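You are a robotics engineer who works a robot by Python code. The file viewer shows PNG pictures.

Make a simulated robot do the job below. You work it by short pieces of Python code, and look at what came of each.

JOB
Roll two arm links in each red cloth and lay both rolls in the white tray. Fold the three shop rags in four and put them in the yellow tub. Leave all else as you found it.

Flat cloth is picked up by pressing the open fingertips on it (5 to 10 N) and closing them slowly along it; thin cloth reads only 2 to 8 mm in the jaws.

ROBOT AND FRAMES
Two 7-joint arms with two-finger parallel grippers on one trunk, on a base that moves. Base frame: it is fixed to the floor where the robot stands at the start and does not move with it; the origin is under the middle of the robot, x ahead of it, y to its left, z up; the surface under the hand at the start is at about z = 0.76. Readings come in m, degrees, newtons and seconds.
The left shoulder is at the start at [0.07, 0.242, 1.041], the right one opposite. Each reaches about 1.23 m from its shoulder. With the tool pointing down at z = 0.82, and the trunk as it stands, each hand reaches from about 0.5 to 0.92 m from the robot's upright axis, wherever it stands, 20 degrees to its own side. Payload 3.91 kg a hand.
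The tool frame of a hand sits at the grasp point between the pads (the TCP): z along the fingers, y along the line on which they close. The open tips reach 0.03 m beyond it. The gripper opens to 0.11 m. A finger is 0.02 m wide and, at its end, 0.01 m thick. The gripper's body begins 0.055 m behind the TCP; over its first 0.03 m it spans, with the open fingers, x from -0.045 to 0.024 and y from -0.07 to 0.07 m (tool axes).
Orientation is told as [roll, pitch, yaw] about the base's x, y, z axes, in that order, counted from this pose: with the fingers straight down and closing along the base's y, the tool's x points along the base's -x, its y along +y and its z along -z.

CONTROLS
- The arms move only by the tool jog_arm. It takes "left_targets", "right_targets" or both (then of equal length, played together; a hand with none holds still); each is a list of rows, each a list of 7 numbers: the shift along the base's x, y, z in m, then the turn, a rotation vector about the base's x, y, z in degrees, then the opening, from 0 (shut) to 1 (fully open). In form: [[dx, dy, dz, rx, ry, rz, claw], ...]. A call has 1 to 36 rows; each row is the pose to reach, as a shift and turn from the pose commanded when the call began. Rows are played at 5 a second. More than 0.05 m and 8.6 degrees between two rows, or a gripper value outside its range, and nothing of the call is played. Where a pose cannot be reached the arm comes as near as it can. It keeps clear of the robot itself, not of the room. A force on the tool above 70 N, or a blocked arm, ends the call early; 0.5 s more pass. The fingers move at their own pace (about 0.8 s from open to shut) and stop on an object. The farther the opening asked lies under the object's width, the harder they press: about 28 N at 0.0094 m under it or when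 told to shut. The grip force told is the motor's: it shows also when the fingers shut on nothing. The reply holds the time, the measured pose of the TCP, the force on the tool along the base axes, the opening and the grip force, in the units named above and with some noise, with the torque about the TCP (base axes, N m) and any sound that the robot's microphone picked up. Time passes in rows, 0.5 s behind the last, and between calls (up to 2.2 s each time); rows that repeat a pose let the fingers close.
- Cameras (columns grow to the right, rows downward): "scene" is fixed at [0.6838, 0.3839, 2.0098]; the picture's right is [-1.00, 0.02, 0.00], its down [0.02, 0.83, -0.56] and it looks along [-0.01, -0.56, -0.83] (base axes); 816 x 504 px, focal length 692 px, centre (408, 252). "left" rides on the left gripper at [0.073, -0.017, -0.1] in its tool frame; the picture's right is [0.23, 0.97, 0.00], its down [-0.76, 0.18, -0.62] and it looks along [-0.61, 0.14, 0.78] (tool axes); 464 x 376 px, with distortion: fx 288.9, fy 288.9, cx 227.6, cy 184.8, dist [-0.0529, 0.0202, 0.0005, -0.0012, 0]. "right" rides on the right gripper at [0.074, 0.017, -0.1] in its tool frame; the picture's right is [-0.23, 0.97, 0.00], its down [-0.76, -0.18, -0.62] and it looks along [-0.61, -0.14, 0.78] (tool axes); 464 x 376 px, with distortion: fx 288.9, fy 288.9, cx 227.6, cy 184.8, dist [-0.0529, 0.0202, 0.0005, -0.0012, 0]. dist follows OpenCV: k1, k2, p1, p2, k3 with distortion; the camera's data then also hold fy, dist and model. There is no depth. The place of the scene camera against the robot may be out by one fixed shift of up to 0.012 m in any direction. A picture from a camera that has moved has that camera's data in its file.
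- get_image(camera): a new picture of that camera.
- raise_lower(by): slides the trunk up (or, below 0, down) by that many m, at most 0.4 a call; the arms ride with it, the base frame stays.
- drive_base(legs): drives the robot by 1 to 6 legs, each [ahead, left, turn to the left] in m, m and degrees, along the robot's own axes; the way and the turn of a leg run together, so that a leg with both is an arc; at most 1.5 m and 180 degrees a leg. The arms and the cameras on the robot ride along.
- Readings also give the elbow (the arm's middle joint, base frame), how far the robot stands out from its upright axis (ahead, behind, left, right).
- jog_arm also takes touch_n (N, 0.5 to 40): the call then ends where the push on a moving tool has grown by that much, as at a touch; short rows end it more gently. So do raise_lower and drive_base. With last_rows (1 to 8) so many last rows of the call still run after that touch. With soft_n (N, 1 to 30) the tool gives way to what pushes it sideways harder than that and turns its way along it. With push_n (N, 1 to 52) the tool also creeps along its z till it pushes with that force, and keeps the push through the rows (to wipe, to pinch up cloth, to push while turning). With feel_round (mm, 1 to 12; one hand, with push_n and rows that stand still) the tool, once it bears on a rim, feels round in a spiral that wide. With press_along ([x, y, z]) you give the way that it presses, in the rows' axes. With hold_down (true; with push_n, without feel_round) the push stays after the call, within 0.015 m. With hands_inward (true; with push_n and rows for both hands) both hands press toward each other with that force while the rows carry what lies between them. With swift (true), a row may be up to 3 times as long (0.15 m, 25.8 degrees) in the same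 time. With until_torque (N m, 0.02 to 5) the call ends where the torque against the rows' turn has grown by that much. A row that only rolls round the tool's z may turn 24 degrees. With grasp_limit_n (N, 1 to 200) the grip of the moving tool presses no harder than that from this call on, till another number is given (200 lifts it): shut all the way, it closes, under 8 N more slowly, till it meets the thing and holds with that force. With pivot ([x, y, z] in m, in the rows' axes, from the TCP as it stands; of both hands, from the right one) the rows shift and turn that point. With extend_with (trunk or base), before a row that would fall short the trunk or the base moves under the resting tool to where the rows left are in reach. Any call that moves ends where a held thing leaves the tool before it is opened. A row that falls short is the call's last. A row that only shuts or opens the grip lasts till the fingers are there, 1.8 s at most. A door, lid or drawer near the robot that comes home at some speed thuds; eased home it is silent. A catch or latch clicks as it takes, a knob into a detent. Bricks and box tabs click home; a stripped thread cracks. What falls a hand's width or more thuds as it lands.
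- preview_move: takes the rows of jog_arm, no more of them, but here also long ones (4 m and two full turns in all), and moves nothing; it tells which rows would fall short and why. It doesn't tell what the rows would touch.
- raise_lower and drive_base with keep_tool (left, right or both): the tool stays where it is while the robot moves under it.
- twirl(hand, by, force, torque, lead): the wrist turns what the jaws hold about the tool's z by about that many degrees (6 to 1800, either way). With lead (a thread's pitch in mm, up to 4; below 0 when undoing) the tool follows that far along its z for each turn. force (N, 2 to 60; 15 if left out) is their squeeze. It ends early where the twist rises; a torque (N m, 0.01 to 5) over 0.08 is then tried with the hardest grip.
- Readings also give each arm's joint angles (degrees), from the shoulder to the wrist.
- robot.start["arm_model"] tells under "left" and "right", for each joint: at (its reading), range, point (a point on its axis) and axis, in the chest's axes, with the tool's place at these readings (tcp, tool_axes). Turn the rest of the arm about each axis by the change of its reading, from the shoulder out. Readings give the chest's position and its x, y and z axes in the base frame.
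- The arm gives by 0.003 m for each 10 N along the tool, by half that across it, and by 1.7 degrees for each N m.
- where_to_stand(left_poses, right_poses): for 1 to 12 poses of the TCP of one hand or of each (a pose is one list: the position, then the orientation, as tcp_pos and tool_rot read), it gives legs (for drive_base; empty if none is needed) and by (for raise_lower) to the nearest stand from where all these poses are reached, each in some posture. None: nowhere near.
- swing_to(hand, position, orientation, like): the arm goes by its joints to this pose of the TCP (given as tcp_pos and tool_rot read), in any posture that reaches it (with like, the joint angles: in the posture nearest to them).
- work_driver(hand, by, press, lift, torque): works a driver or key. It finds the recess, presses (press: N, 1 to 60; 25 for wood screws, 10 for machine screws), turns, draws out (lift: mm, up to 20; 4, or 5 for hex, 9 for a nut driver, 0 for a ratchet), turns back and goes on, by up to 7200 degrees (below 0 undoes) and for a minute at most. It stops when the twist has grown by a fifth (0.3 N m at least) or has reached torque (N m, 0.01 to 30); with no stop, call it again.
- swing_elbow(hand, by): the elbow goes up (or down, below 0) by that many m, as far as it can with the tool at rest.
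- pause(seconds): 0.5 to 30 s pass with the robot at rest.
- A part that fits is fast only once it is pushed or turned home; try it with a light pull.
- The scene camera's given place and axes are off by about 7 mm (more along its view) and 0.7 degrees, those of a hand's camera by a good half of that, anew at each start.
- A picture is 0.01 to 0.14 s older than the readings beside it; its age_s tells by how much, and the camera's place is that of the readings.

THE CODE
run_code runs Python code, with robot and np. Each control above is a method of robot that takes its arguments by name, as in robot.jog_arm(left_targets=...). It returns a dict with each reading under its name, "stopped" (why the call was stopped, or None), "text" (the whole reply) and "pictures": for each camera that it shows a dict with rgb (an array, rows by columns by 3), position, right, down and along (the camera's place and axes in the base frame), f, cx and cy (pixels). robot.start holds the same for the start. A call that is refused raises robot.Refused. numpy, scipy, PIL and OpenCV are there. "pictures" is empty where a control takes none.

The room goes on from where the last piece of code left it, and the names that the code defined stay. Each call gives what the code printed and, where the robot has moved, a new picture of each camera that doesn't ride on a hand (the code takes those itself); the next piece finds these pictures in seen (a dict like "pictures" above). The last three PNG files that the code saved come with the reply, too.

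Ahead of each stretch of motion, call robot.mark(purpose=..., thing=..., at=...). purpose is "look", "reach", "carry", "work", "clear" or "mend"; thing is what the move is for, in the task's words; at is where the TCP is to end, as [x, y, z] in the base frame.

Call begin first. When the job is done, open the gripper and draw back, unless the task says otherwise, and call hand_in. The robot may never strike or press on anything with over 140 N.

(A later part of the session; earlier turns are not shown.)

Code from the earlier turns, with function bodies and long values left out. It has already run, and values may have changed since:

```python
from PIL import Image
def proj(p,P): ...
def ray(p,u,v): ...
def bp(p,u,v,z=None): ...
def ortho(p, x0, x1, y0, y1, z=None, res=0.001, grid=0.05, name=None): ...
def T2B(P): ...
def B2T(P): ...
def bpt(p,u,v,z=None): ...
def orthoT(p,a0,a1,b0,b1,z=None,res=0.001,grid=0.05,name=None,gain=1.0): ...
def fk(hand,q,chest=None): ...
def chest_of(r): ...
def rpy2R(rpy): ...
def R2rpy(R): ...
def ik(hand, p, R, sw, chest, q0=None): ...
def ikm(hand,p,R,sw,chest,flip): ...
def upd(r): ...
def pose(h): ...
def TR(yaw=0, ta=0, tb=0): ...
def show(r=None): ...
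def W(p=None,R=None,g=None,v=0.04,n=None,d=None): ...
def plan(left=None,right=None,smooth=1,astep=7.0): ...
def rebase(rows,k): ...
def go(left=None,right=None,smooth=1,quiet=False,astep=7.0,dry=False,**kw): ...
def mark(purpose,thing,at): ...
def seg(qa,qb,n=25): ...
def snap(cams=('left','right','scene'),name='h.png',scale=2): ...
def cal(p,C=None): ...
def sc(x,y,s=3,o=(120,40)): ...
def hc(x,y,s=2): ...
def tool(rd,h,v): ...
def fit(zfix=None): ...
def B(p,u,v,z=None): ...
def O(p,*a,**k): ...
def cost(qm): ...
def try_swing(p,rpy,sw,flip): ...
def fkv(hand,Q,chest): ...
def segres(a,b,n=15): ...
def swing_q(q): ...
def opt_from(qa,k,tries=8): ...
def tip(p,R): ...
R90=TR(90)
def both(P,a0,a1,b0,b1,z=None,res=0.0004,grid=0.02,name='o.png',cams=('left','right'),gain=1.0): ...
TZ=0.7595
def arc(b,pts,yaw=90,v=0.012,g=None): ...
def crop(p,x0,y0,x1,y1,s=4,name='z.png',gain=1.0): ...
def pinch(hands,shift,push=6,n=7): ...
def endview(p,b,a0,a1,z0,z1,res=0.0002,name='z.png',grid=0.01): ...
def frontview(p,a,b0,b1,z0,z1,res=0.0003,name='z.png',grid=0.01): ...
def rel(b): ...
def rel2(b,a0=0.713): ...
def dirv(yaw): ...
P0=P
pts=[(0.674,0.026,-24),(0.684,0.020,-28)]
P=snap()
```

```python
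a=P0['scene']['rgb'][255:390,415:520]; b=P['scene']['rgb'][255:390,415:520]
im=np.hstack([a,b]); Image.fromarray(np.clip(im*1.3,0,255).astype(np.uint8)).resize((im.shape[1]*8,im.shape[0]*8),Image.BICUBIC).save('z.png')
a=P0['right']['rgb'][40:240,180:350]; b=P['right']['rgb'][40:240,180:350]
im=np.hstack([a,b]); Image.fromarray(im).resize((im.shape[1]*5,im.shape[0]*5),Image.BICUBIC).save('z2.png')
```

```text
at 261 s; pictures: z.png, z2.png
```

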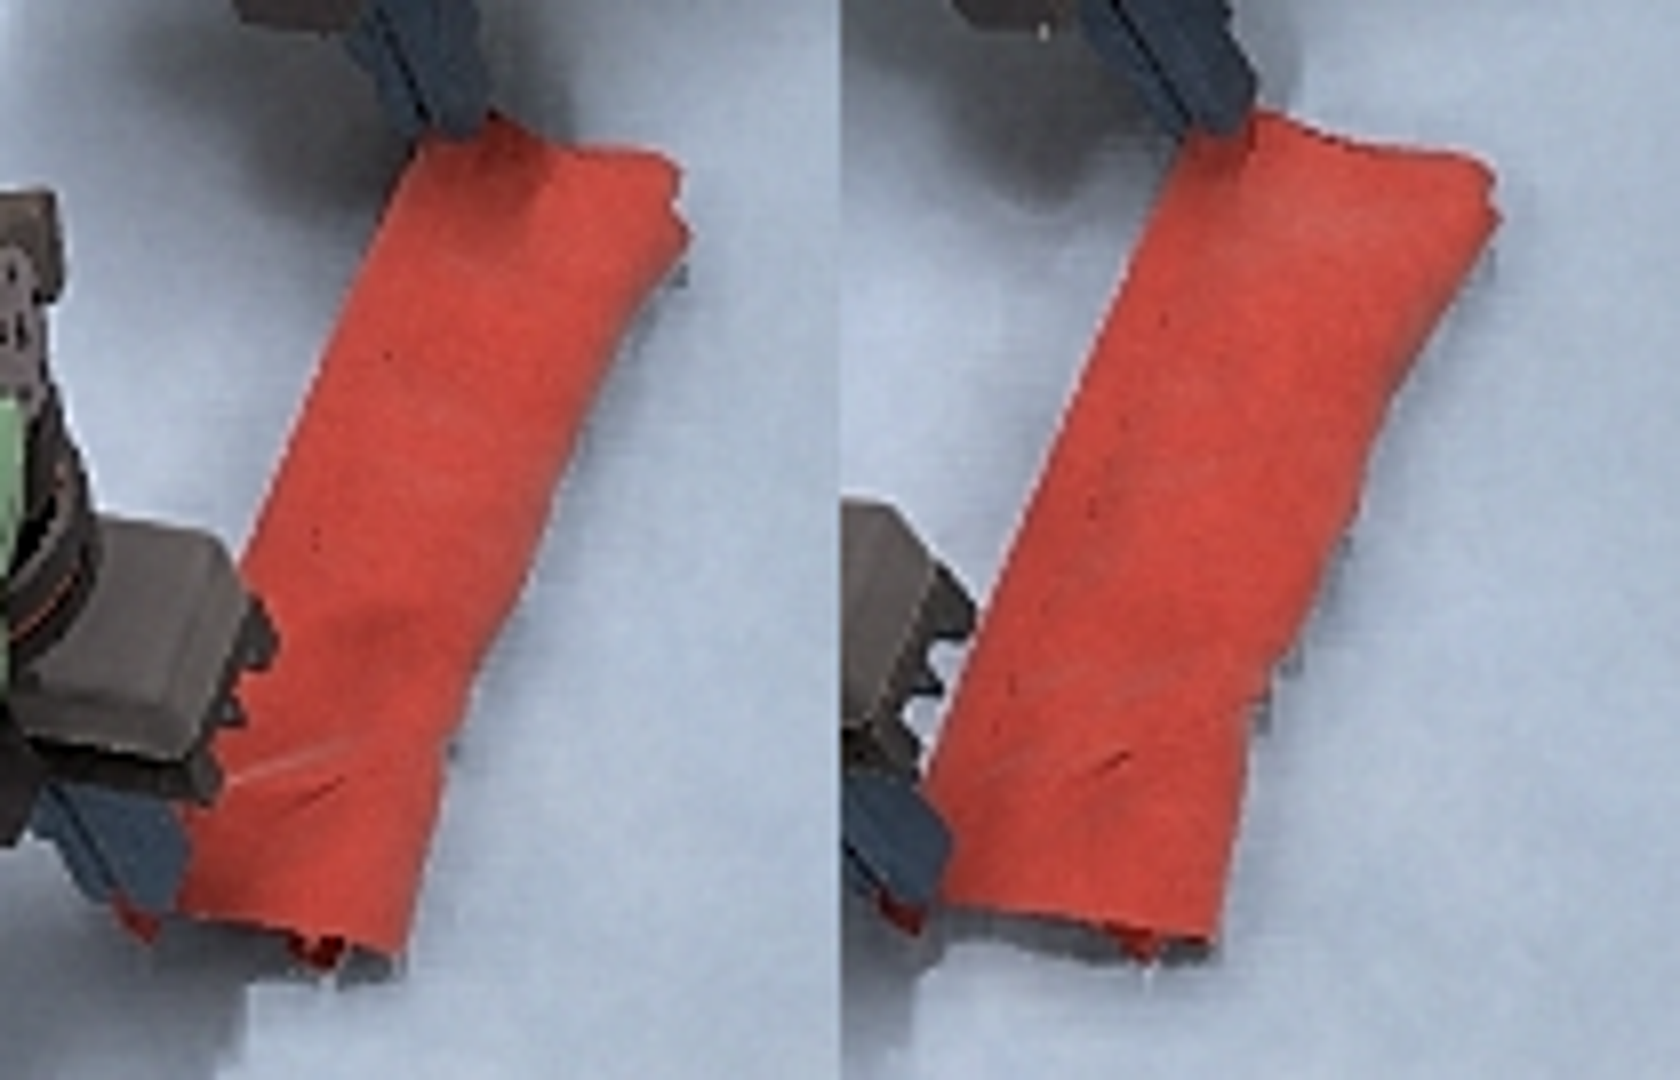

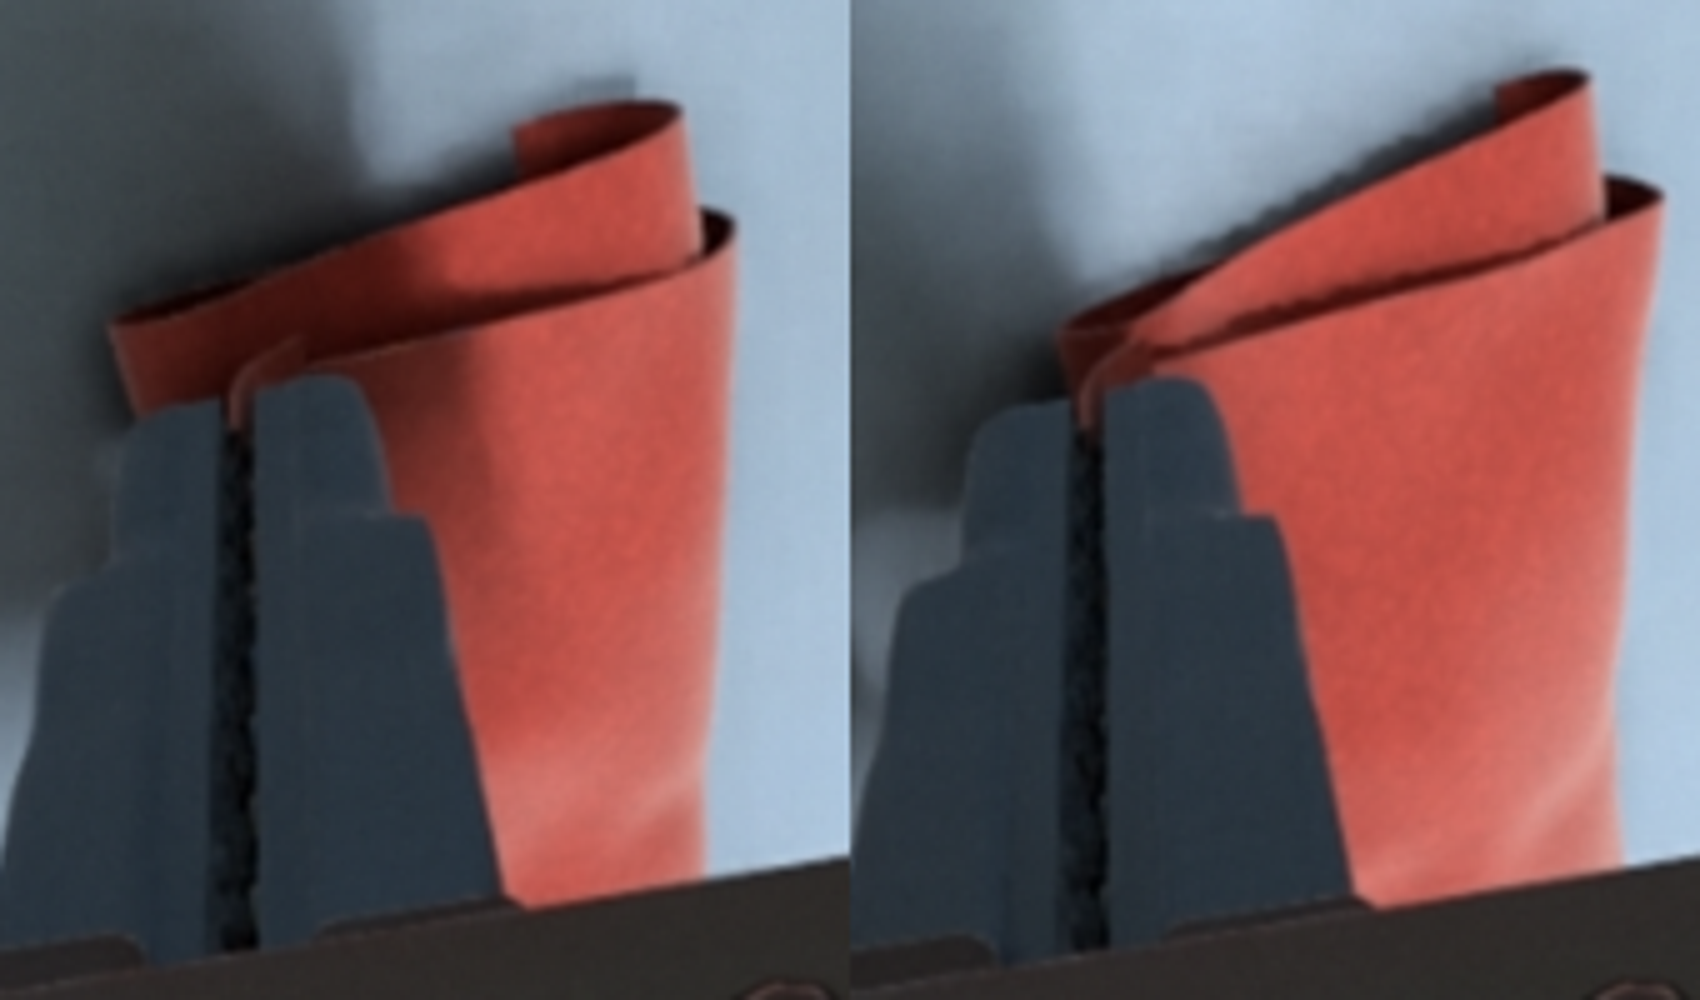

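```python
def rel3(b,b2): return [W(g=0.028,n=4),W(tip([0.700,b,TZ+0.015],TR(90,-16)),TR(90,-16),v=0.01),W(tip([0.728,b,TZ+0.009],TR(90,-8)),TR(90,-8),v=0.01),W(tip([0.722,b,TZ+0.045],R90),R90,v=0.02),W([0.638,b2,0.845],R90,g=0.066,v=0.025)]
mark('clear','red cloth 2: let go of the loose end, go to the roll',[0.638,0.026,0.845])
go(left=rel3(0.068,0.026),right=rel3(-0.168,-0.136))
P=snap()
both(P,0.54,0.78,-0.24,0.14,z=TZ+0.02,res=0.0004)
O(P['scene'],0.48,0.80,-0.30,0.20,z=TZ+0.02,res=0.0005,grid=0.02,name='s.png')
```

```text
t 265.6 stopped: None | sound: []
  L [0.6384, 0.0261, 0.8446] rpy [ 0.4  0.  89.9] F [-0.4 -0.1  0. ] w 0.0657 gf 0.2 el [0.58 0.52 1.1 ] q [  80   20  -95  108 -102   84   -2]
  R [0.6376, -0.1364, 0.8443] rpy [-0.2  0.  90.4] F [0.7 0.1 0.3] w 0.0667 gf 0.1 el [ 0.35 -0.55  1.05] q [ 61  58 -73 121  72 -90 -30]
at 266 s; pictures: scene, h.png, o.png, s.png
```

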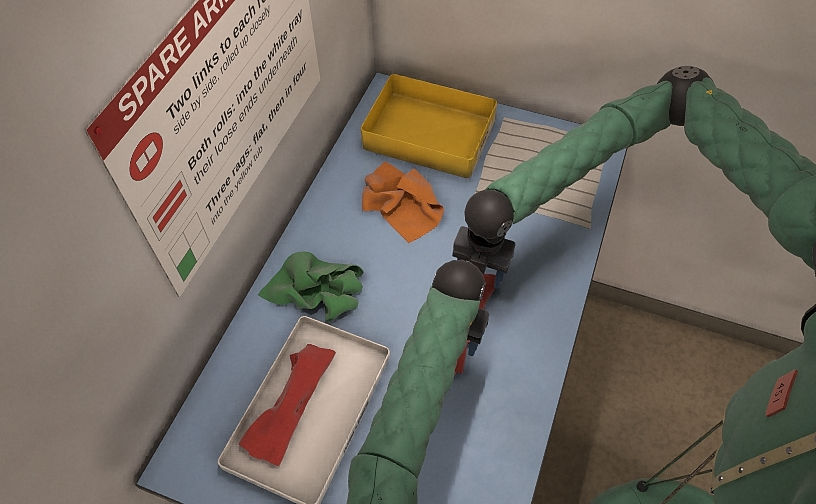

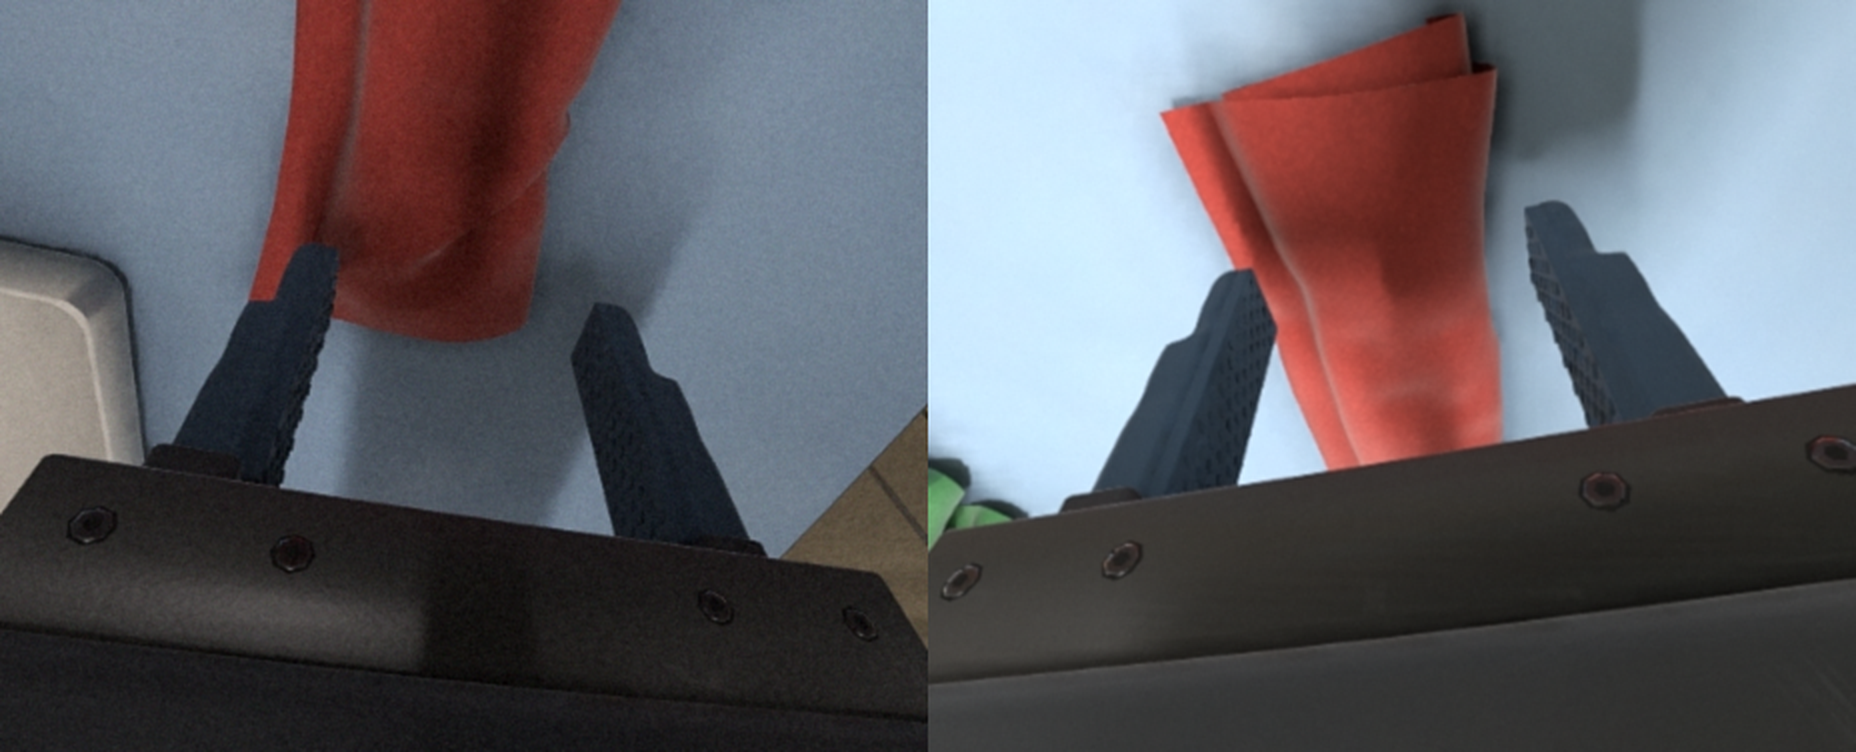

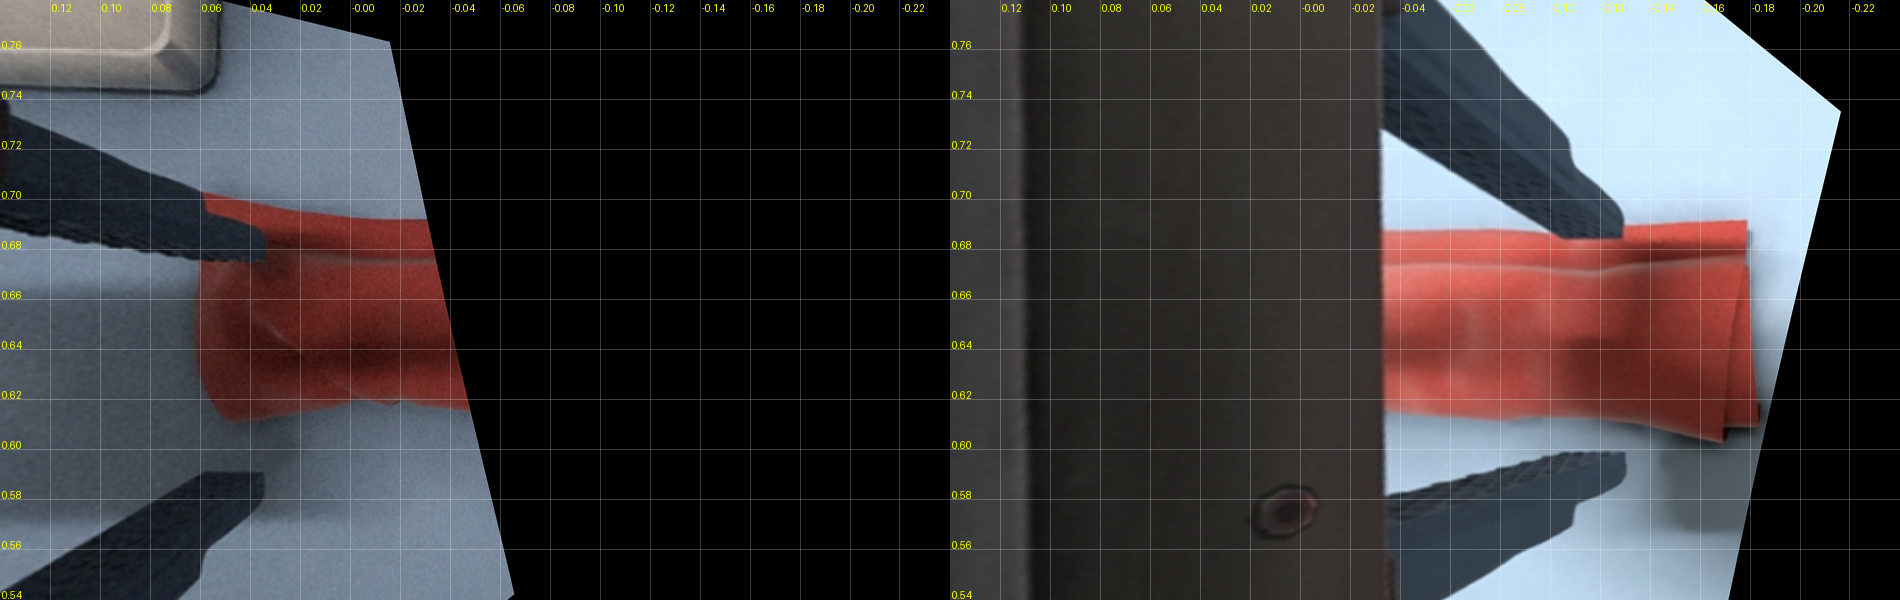

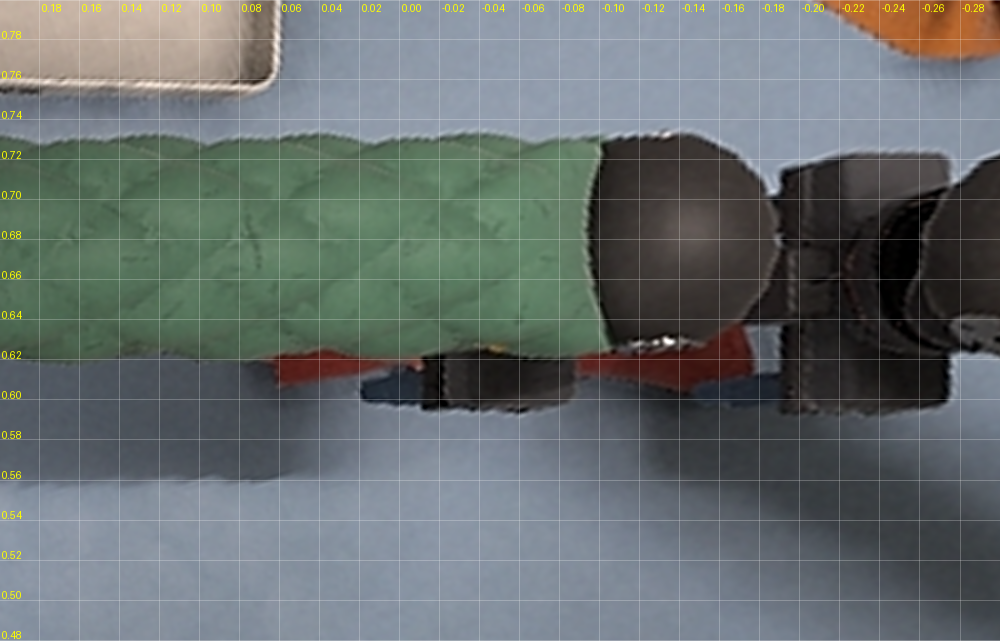

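```python
a=np.array(O(P0['scene'],0.72,1.0,0.02,0.42,z=TZ+0.026,res=0.0005,grid=0.02)); b=np.array(O(P['scene'],0.72,1.0,0.02,0.42,z=TZ+0.026,res=0.0005,grid=0.02))
Image.fromarray(np.hstack([a,b])).save('o.png')
```

```text
at 266 s; pictures: o.png
```

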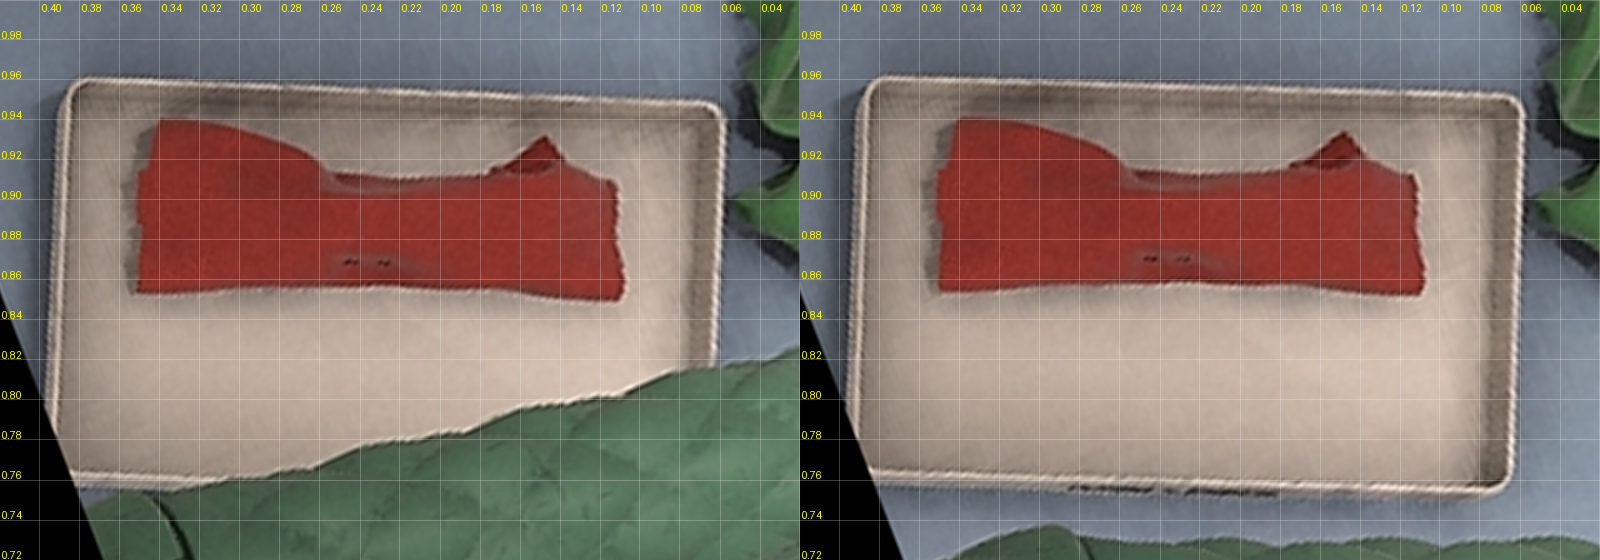

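```python
mark('reach','roll 2',[0.637,0.026,0.7935])
r=go(left=[W([0.637,0.026,0.805],v=0.02),W([0.637,0.026,0.7935],v=0.006)],right=[W([0.637,-0.136,0.805],v=0.02),W([0.637,-0.136,0.7935],v=0.006)])
P=snap()
both(P,0.54,0.78,-0.24,0.14,z=TZ+0.02,res=0.0004)
```

```text
t 267.0 stopped: None | sound: []
  L [0.6366, 0.0263, 0.794] rpy [ 0.4  0.  89.9] F [-0.1 -0.3  1.2] w 0.0657 gf 0.0 el [0.58 0.52 1.07] q [  77   20  -97  106 -105   82   -2]
  R [0.6371, -0.1365, 0.7937] rpy [-0.1  0.  90.4] F [0.5 0.2 0.5] w 0.0667 gf 0.1 el [ 0.35 -0.55  1.03] q [ 58  57 -75 119  68 -87 -31]
at 267 s; pictures: scene, h.png, o.png
```

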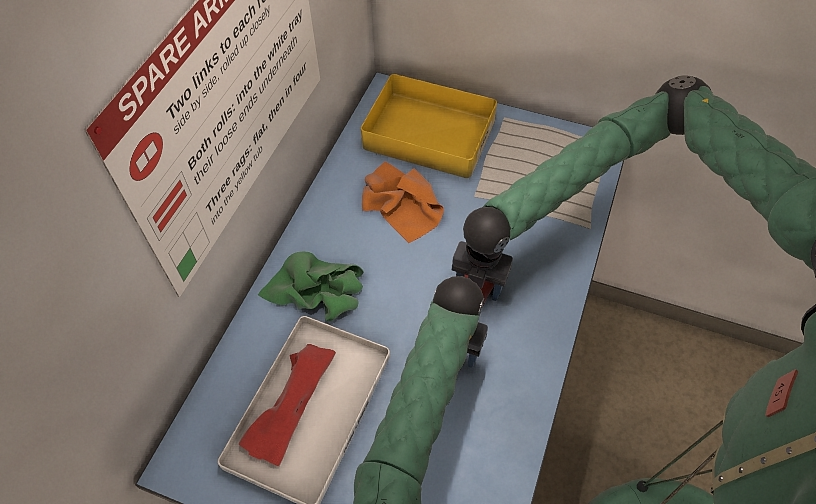

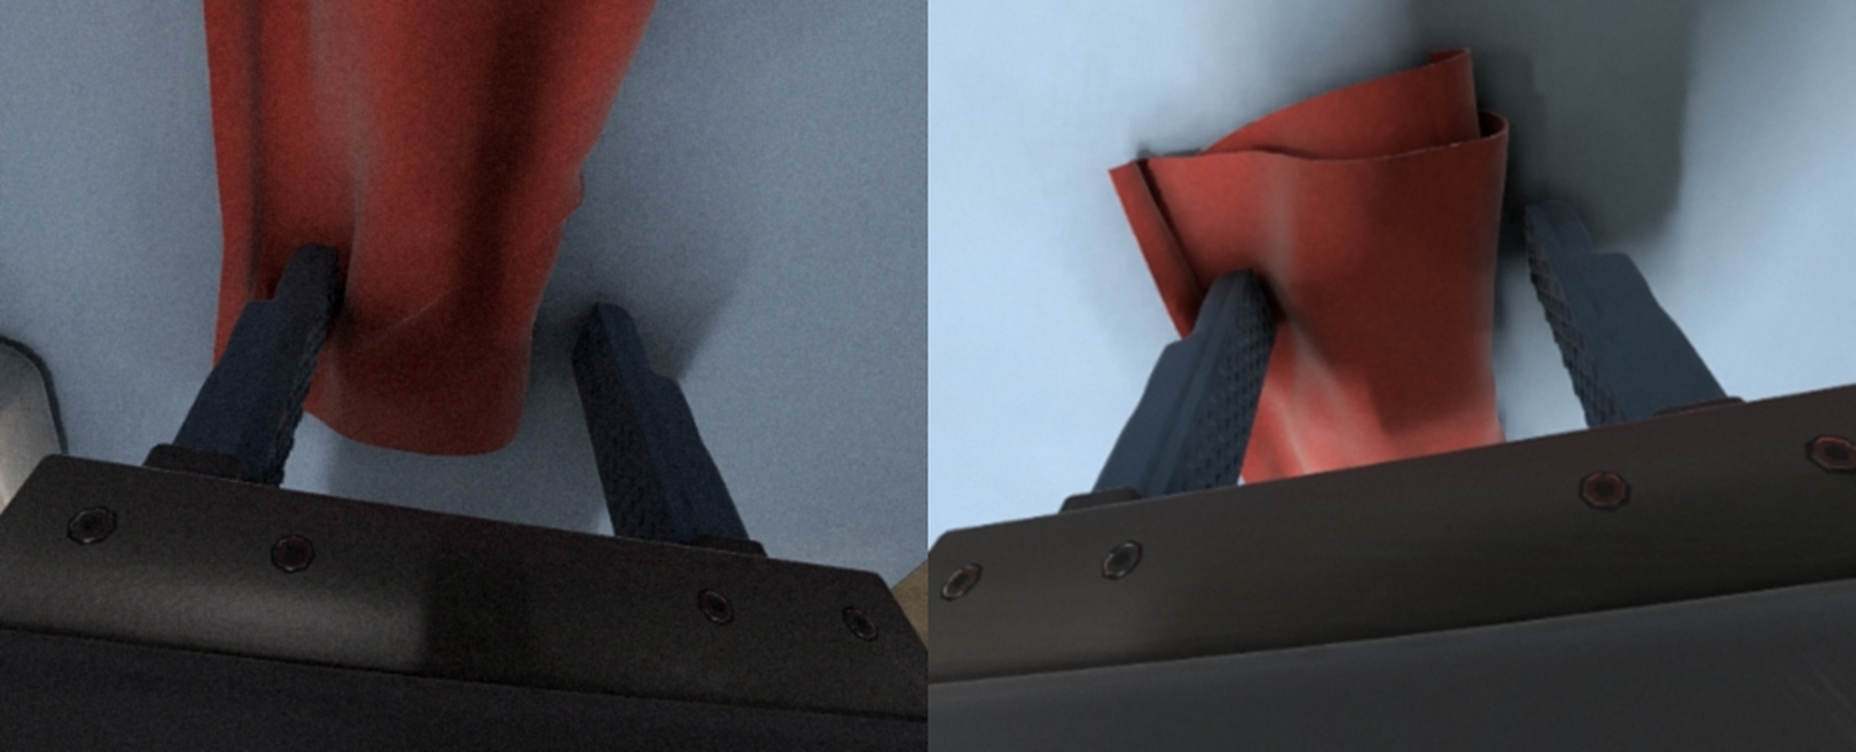

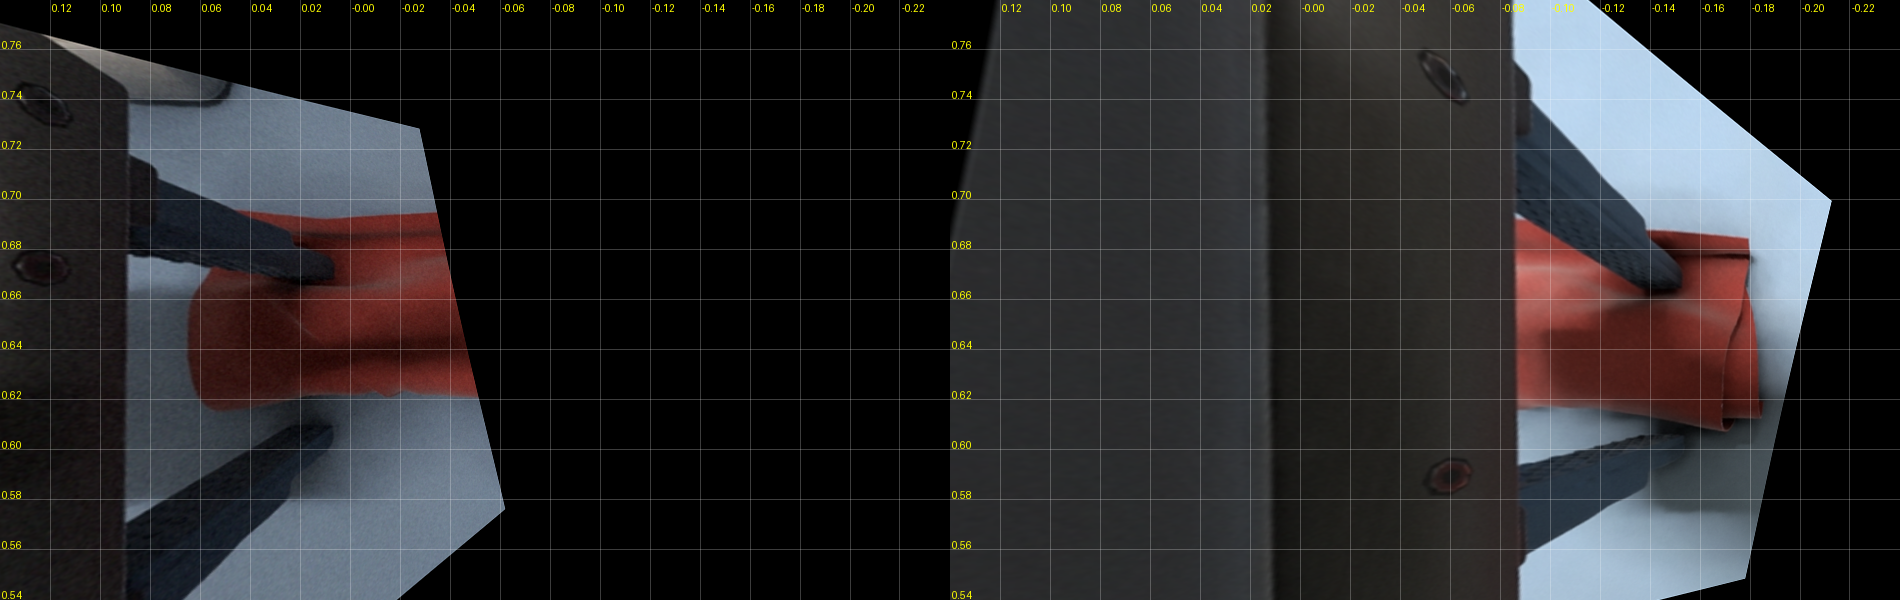

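```python
r=go(left=[W([0.642,0.026,0.7935],g=0.018,n=6),W(n=2)],right=[W([0.640,-0.136,0.7935],g=0.018,n=6),W(n=2)],smooth=0)
P=snap()
```

```text
t 270.0 stopped: None | sound: []
  L [0.6415, 0.0252, 0.7953] rpy [ 0.3 -0.1 89.9] F [-5.6  1.1  7.9] w 0.0376 gf 20.9 el [0.58 0.52 1.07] q [  77   19  -97  105 -105   82   -2]
  R [0.6406, -0.1363, 0.7961] rpy [-0.4  0.  90.3] F [-3.1 -0.9  6.8] w 0.0376 gf 22.7 el [ 0.35 -0.54  1.03] q [ 58  57 -75 118  69 -87 -31]
at 270 s; pictures: scene, h.png
```

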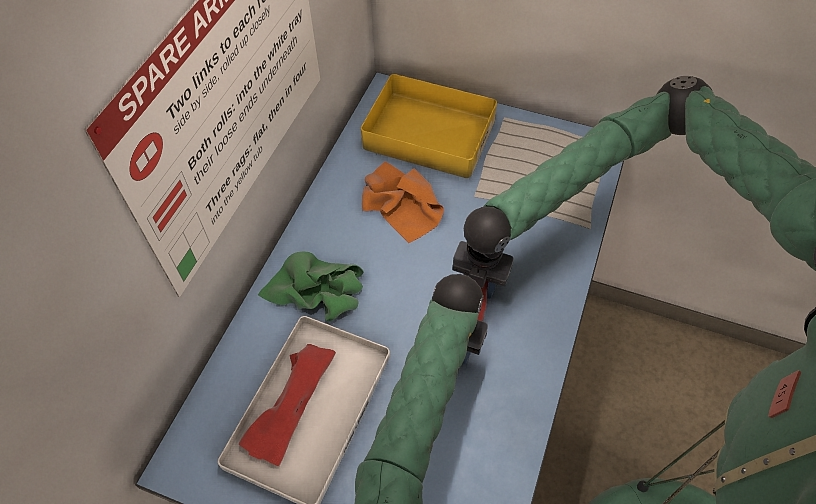

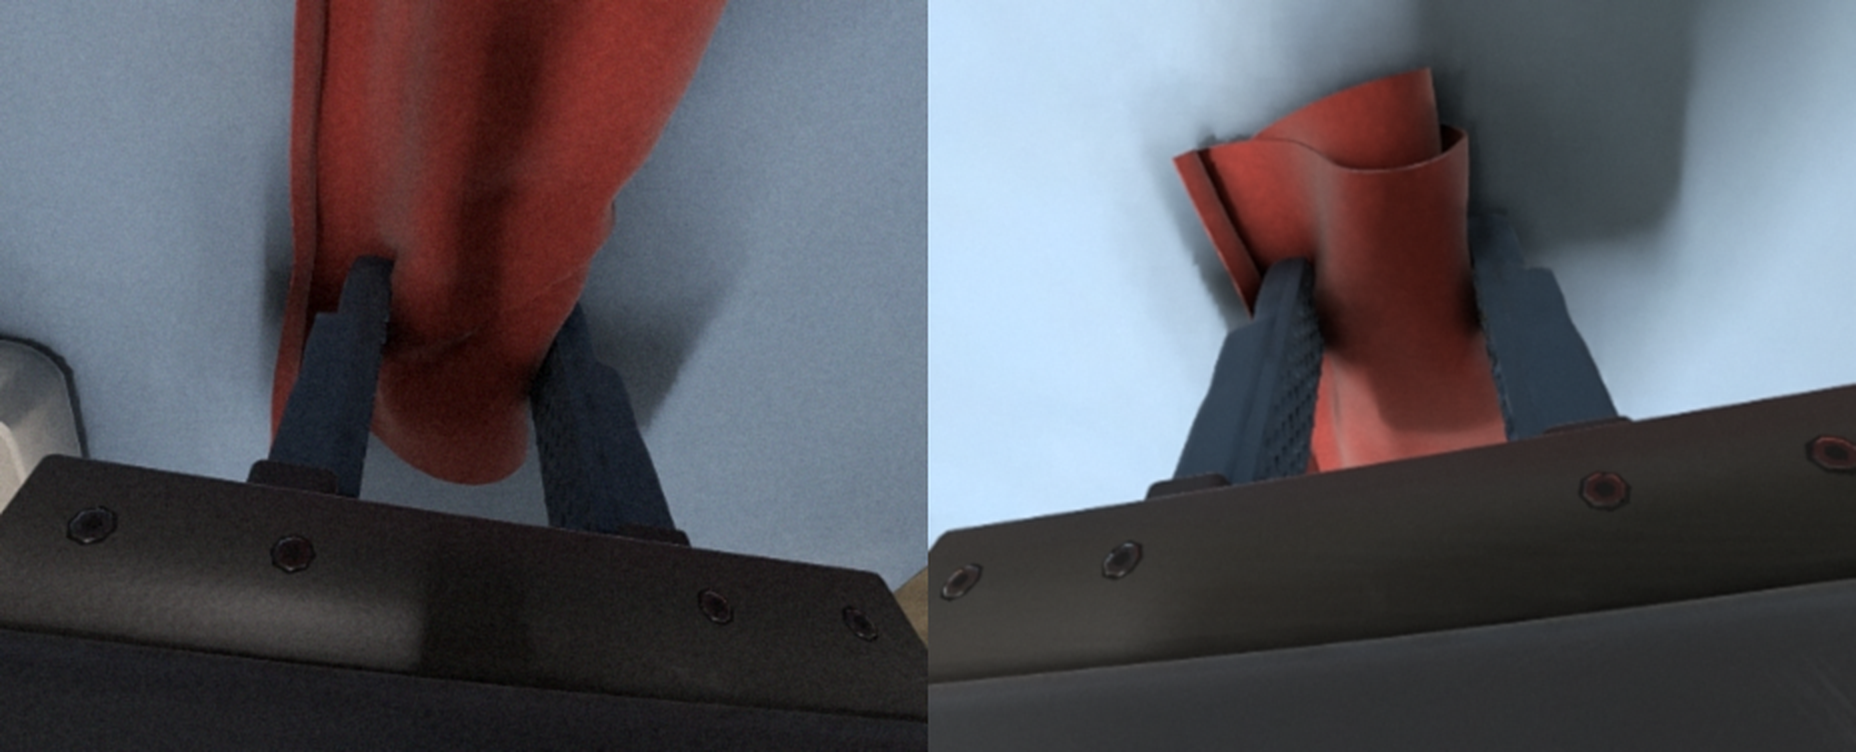

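```python
mark('carry','roll 2 to the white tray',[0.81,0.307,0.80])
r=go(left=[W(d=[0,0,0.015],v=0.006),W(d=[0.005,0.01,0.04],v=0.015)],right=[W(d=[0,0,0.015],v=0.006),W(d=[0.005,0.01,0.04],v=0.015)])
P=snap()
Rt=TR(90,-35)
go(left=[W(tip([0.77,0.307,TZ+0.075],Rt),Rt),W(tip([0.81,0.307,TZ+0.02],Rt),Rt),W([0.815,0.307,0.80],R90)],right=[W(tip([0.77,0.145,TZ+0.075],Rt),Rt),W(tip([0.81,0.145,TZ+0.02],Rt),Rt),W([0.815,0.145,0.80],R90)],dry=True)
```

```text
t 272.1 stopped: stopped in row 7 (right hand): the held thing left the tool; the commanded pose is now the measured one | sound: []
  L [0.6467, 0.0357, 0.8454] rpy [ 0.2  0.  89.9] F [-0.2  0.  -0.1] w 0.0185 gf 0.1 el [0.58 0.53 1.1 ] q [  80   21  -95  107 -102   84   -3]
  R [0.6439, -0.126, 0.8463] rpy [ 0.  -0.1 90.1] F [0.3 0.2 0. ] w 0.0178 gf 0.1 el [ 0.36 -0.54  1.04] q [ 61  57 -73 120  73 -91 -29]
16 rows; every row is in reach
at 272 s; pictures: scene, h.png
```

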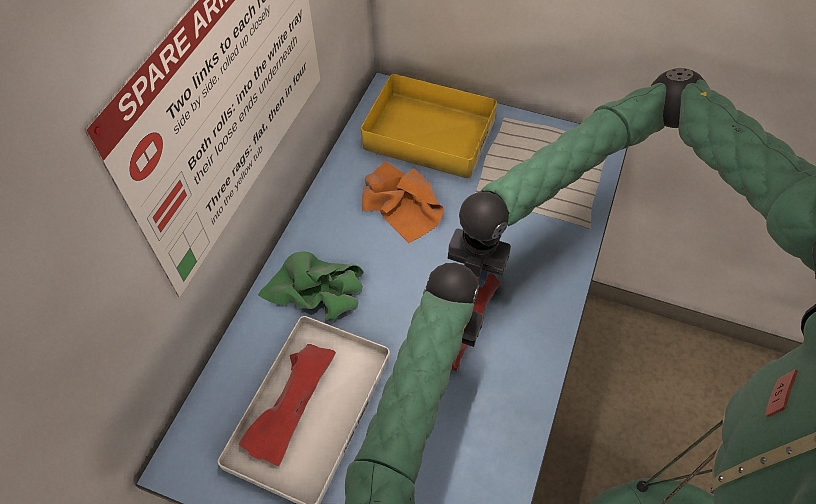

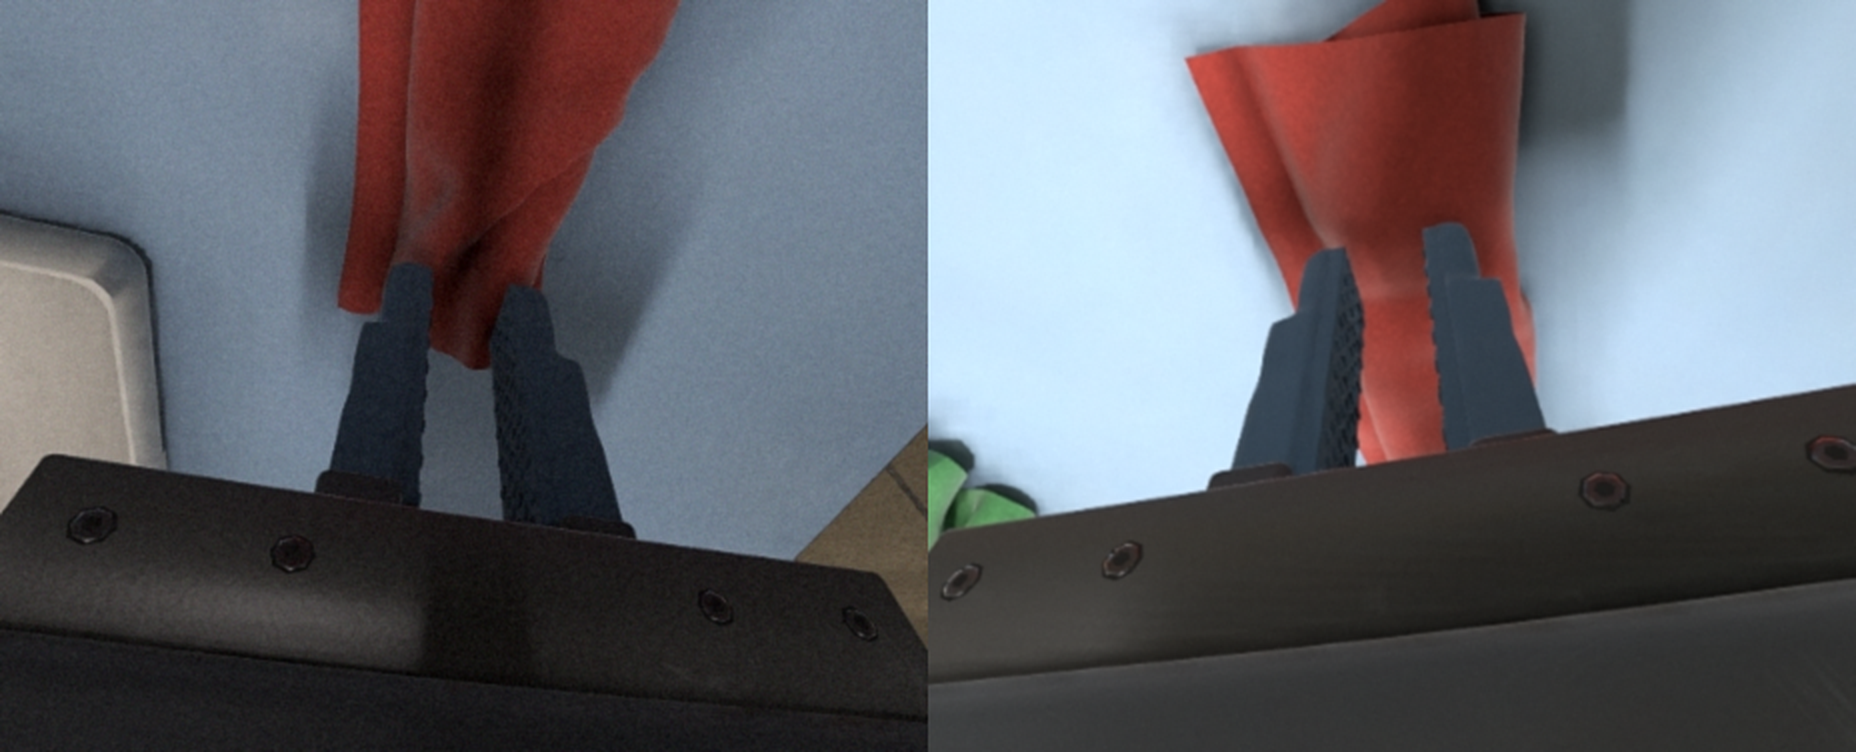

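```python
both(P,0.54,0.78,-0.24,0.14,z=TZ+0.015,res=0.0004)
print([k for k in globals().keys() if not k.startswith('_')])
p=robot.start['pictures']['scene']; p['cam']='scene'
try:
    O(p,0.40,1.1,-0.45,0.48,z=TZ+0.01,res=0.0007,grid=0.05,name='s.png')
except Exception as e: print(e)
print(r['text'])
```

```text
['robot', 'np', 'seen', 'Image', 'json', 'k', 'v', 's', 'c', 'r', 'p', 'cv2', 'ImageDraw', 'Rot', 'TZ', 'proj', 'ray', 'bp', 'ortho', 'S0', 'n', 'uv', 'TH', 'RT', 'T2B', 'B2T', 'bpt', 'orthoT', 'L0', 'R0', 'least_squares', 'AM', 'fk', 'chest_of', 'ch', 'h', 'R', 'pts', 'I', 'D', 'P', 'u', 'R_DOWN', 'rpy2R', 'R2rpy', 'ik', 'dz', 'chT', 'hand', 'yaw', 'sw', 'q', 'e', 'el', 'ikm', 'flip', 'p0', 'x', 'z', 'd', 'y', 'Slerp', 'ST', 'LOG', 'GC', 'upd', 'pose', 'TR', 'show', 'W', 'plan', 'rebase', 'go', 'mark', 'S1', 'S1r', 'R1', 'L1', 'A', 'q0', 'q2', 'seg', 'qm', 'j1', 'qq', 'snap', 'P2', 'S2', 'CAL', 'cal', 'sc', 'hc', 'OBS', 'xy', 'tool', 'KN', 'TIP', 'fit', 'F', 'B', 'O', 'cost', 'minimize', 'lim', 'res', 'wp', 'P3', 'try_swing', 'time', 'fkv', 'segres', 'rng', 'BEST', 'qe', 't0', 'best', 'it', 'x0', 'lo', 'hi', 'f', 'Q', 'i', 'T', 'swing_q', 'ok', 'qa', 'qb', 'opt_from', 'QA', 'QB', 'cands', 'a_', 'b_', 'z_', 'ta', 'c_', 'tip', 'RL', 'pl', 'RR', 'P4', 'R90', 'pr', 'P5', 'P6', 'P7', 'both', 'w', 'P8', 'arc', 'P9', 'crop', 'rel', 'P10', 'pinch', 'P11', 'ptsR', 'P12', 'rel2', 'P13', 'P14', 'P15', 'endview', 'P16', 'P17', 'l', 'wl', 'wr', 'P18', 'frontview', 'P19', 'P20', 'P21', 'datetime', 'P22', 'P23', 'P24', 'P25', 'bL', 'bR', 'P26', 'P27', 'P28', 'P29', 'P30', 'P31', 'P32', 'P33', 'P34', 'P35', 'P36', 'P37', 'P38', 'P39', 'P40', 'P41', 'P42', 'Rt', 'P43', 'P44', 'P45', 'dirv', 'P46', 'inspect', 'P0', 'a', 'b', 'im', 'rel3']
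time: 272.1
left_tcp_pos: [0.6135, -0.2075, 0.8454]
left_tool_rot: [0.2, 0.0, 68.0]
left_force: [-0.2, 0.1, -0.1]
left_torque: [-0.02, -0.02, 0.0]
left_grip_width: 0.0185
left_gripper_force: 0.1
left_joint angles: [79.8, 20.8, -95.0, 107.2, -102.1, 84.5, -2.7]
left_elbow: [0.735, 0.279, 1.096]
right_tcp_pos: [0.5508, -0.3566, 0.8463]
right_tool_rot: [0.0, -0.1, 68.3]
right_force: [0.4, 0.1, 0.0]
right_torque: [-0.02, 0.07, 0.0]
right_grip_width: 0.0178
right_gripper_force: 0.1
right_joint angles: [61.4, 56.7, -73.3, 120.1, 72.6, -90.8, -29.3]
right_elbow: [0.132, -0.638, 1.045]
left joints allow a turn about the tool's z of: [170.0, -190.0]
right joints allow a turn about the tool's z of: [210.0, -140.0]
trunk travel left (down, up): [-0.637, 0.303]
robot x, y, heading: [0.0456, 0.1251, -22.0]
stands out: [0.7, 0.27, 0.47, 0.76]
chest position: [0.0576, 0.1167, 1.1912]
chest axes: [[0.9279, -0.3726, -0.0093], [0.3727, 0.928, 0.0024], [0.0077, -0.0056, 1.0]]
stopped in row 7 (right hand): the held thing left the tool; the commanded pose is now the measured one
at 272 s; pictures: o.png, s.png
```

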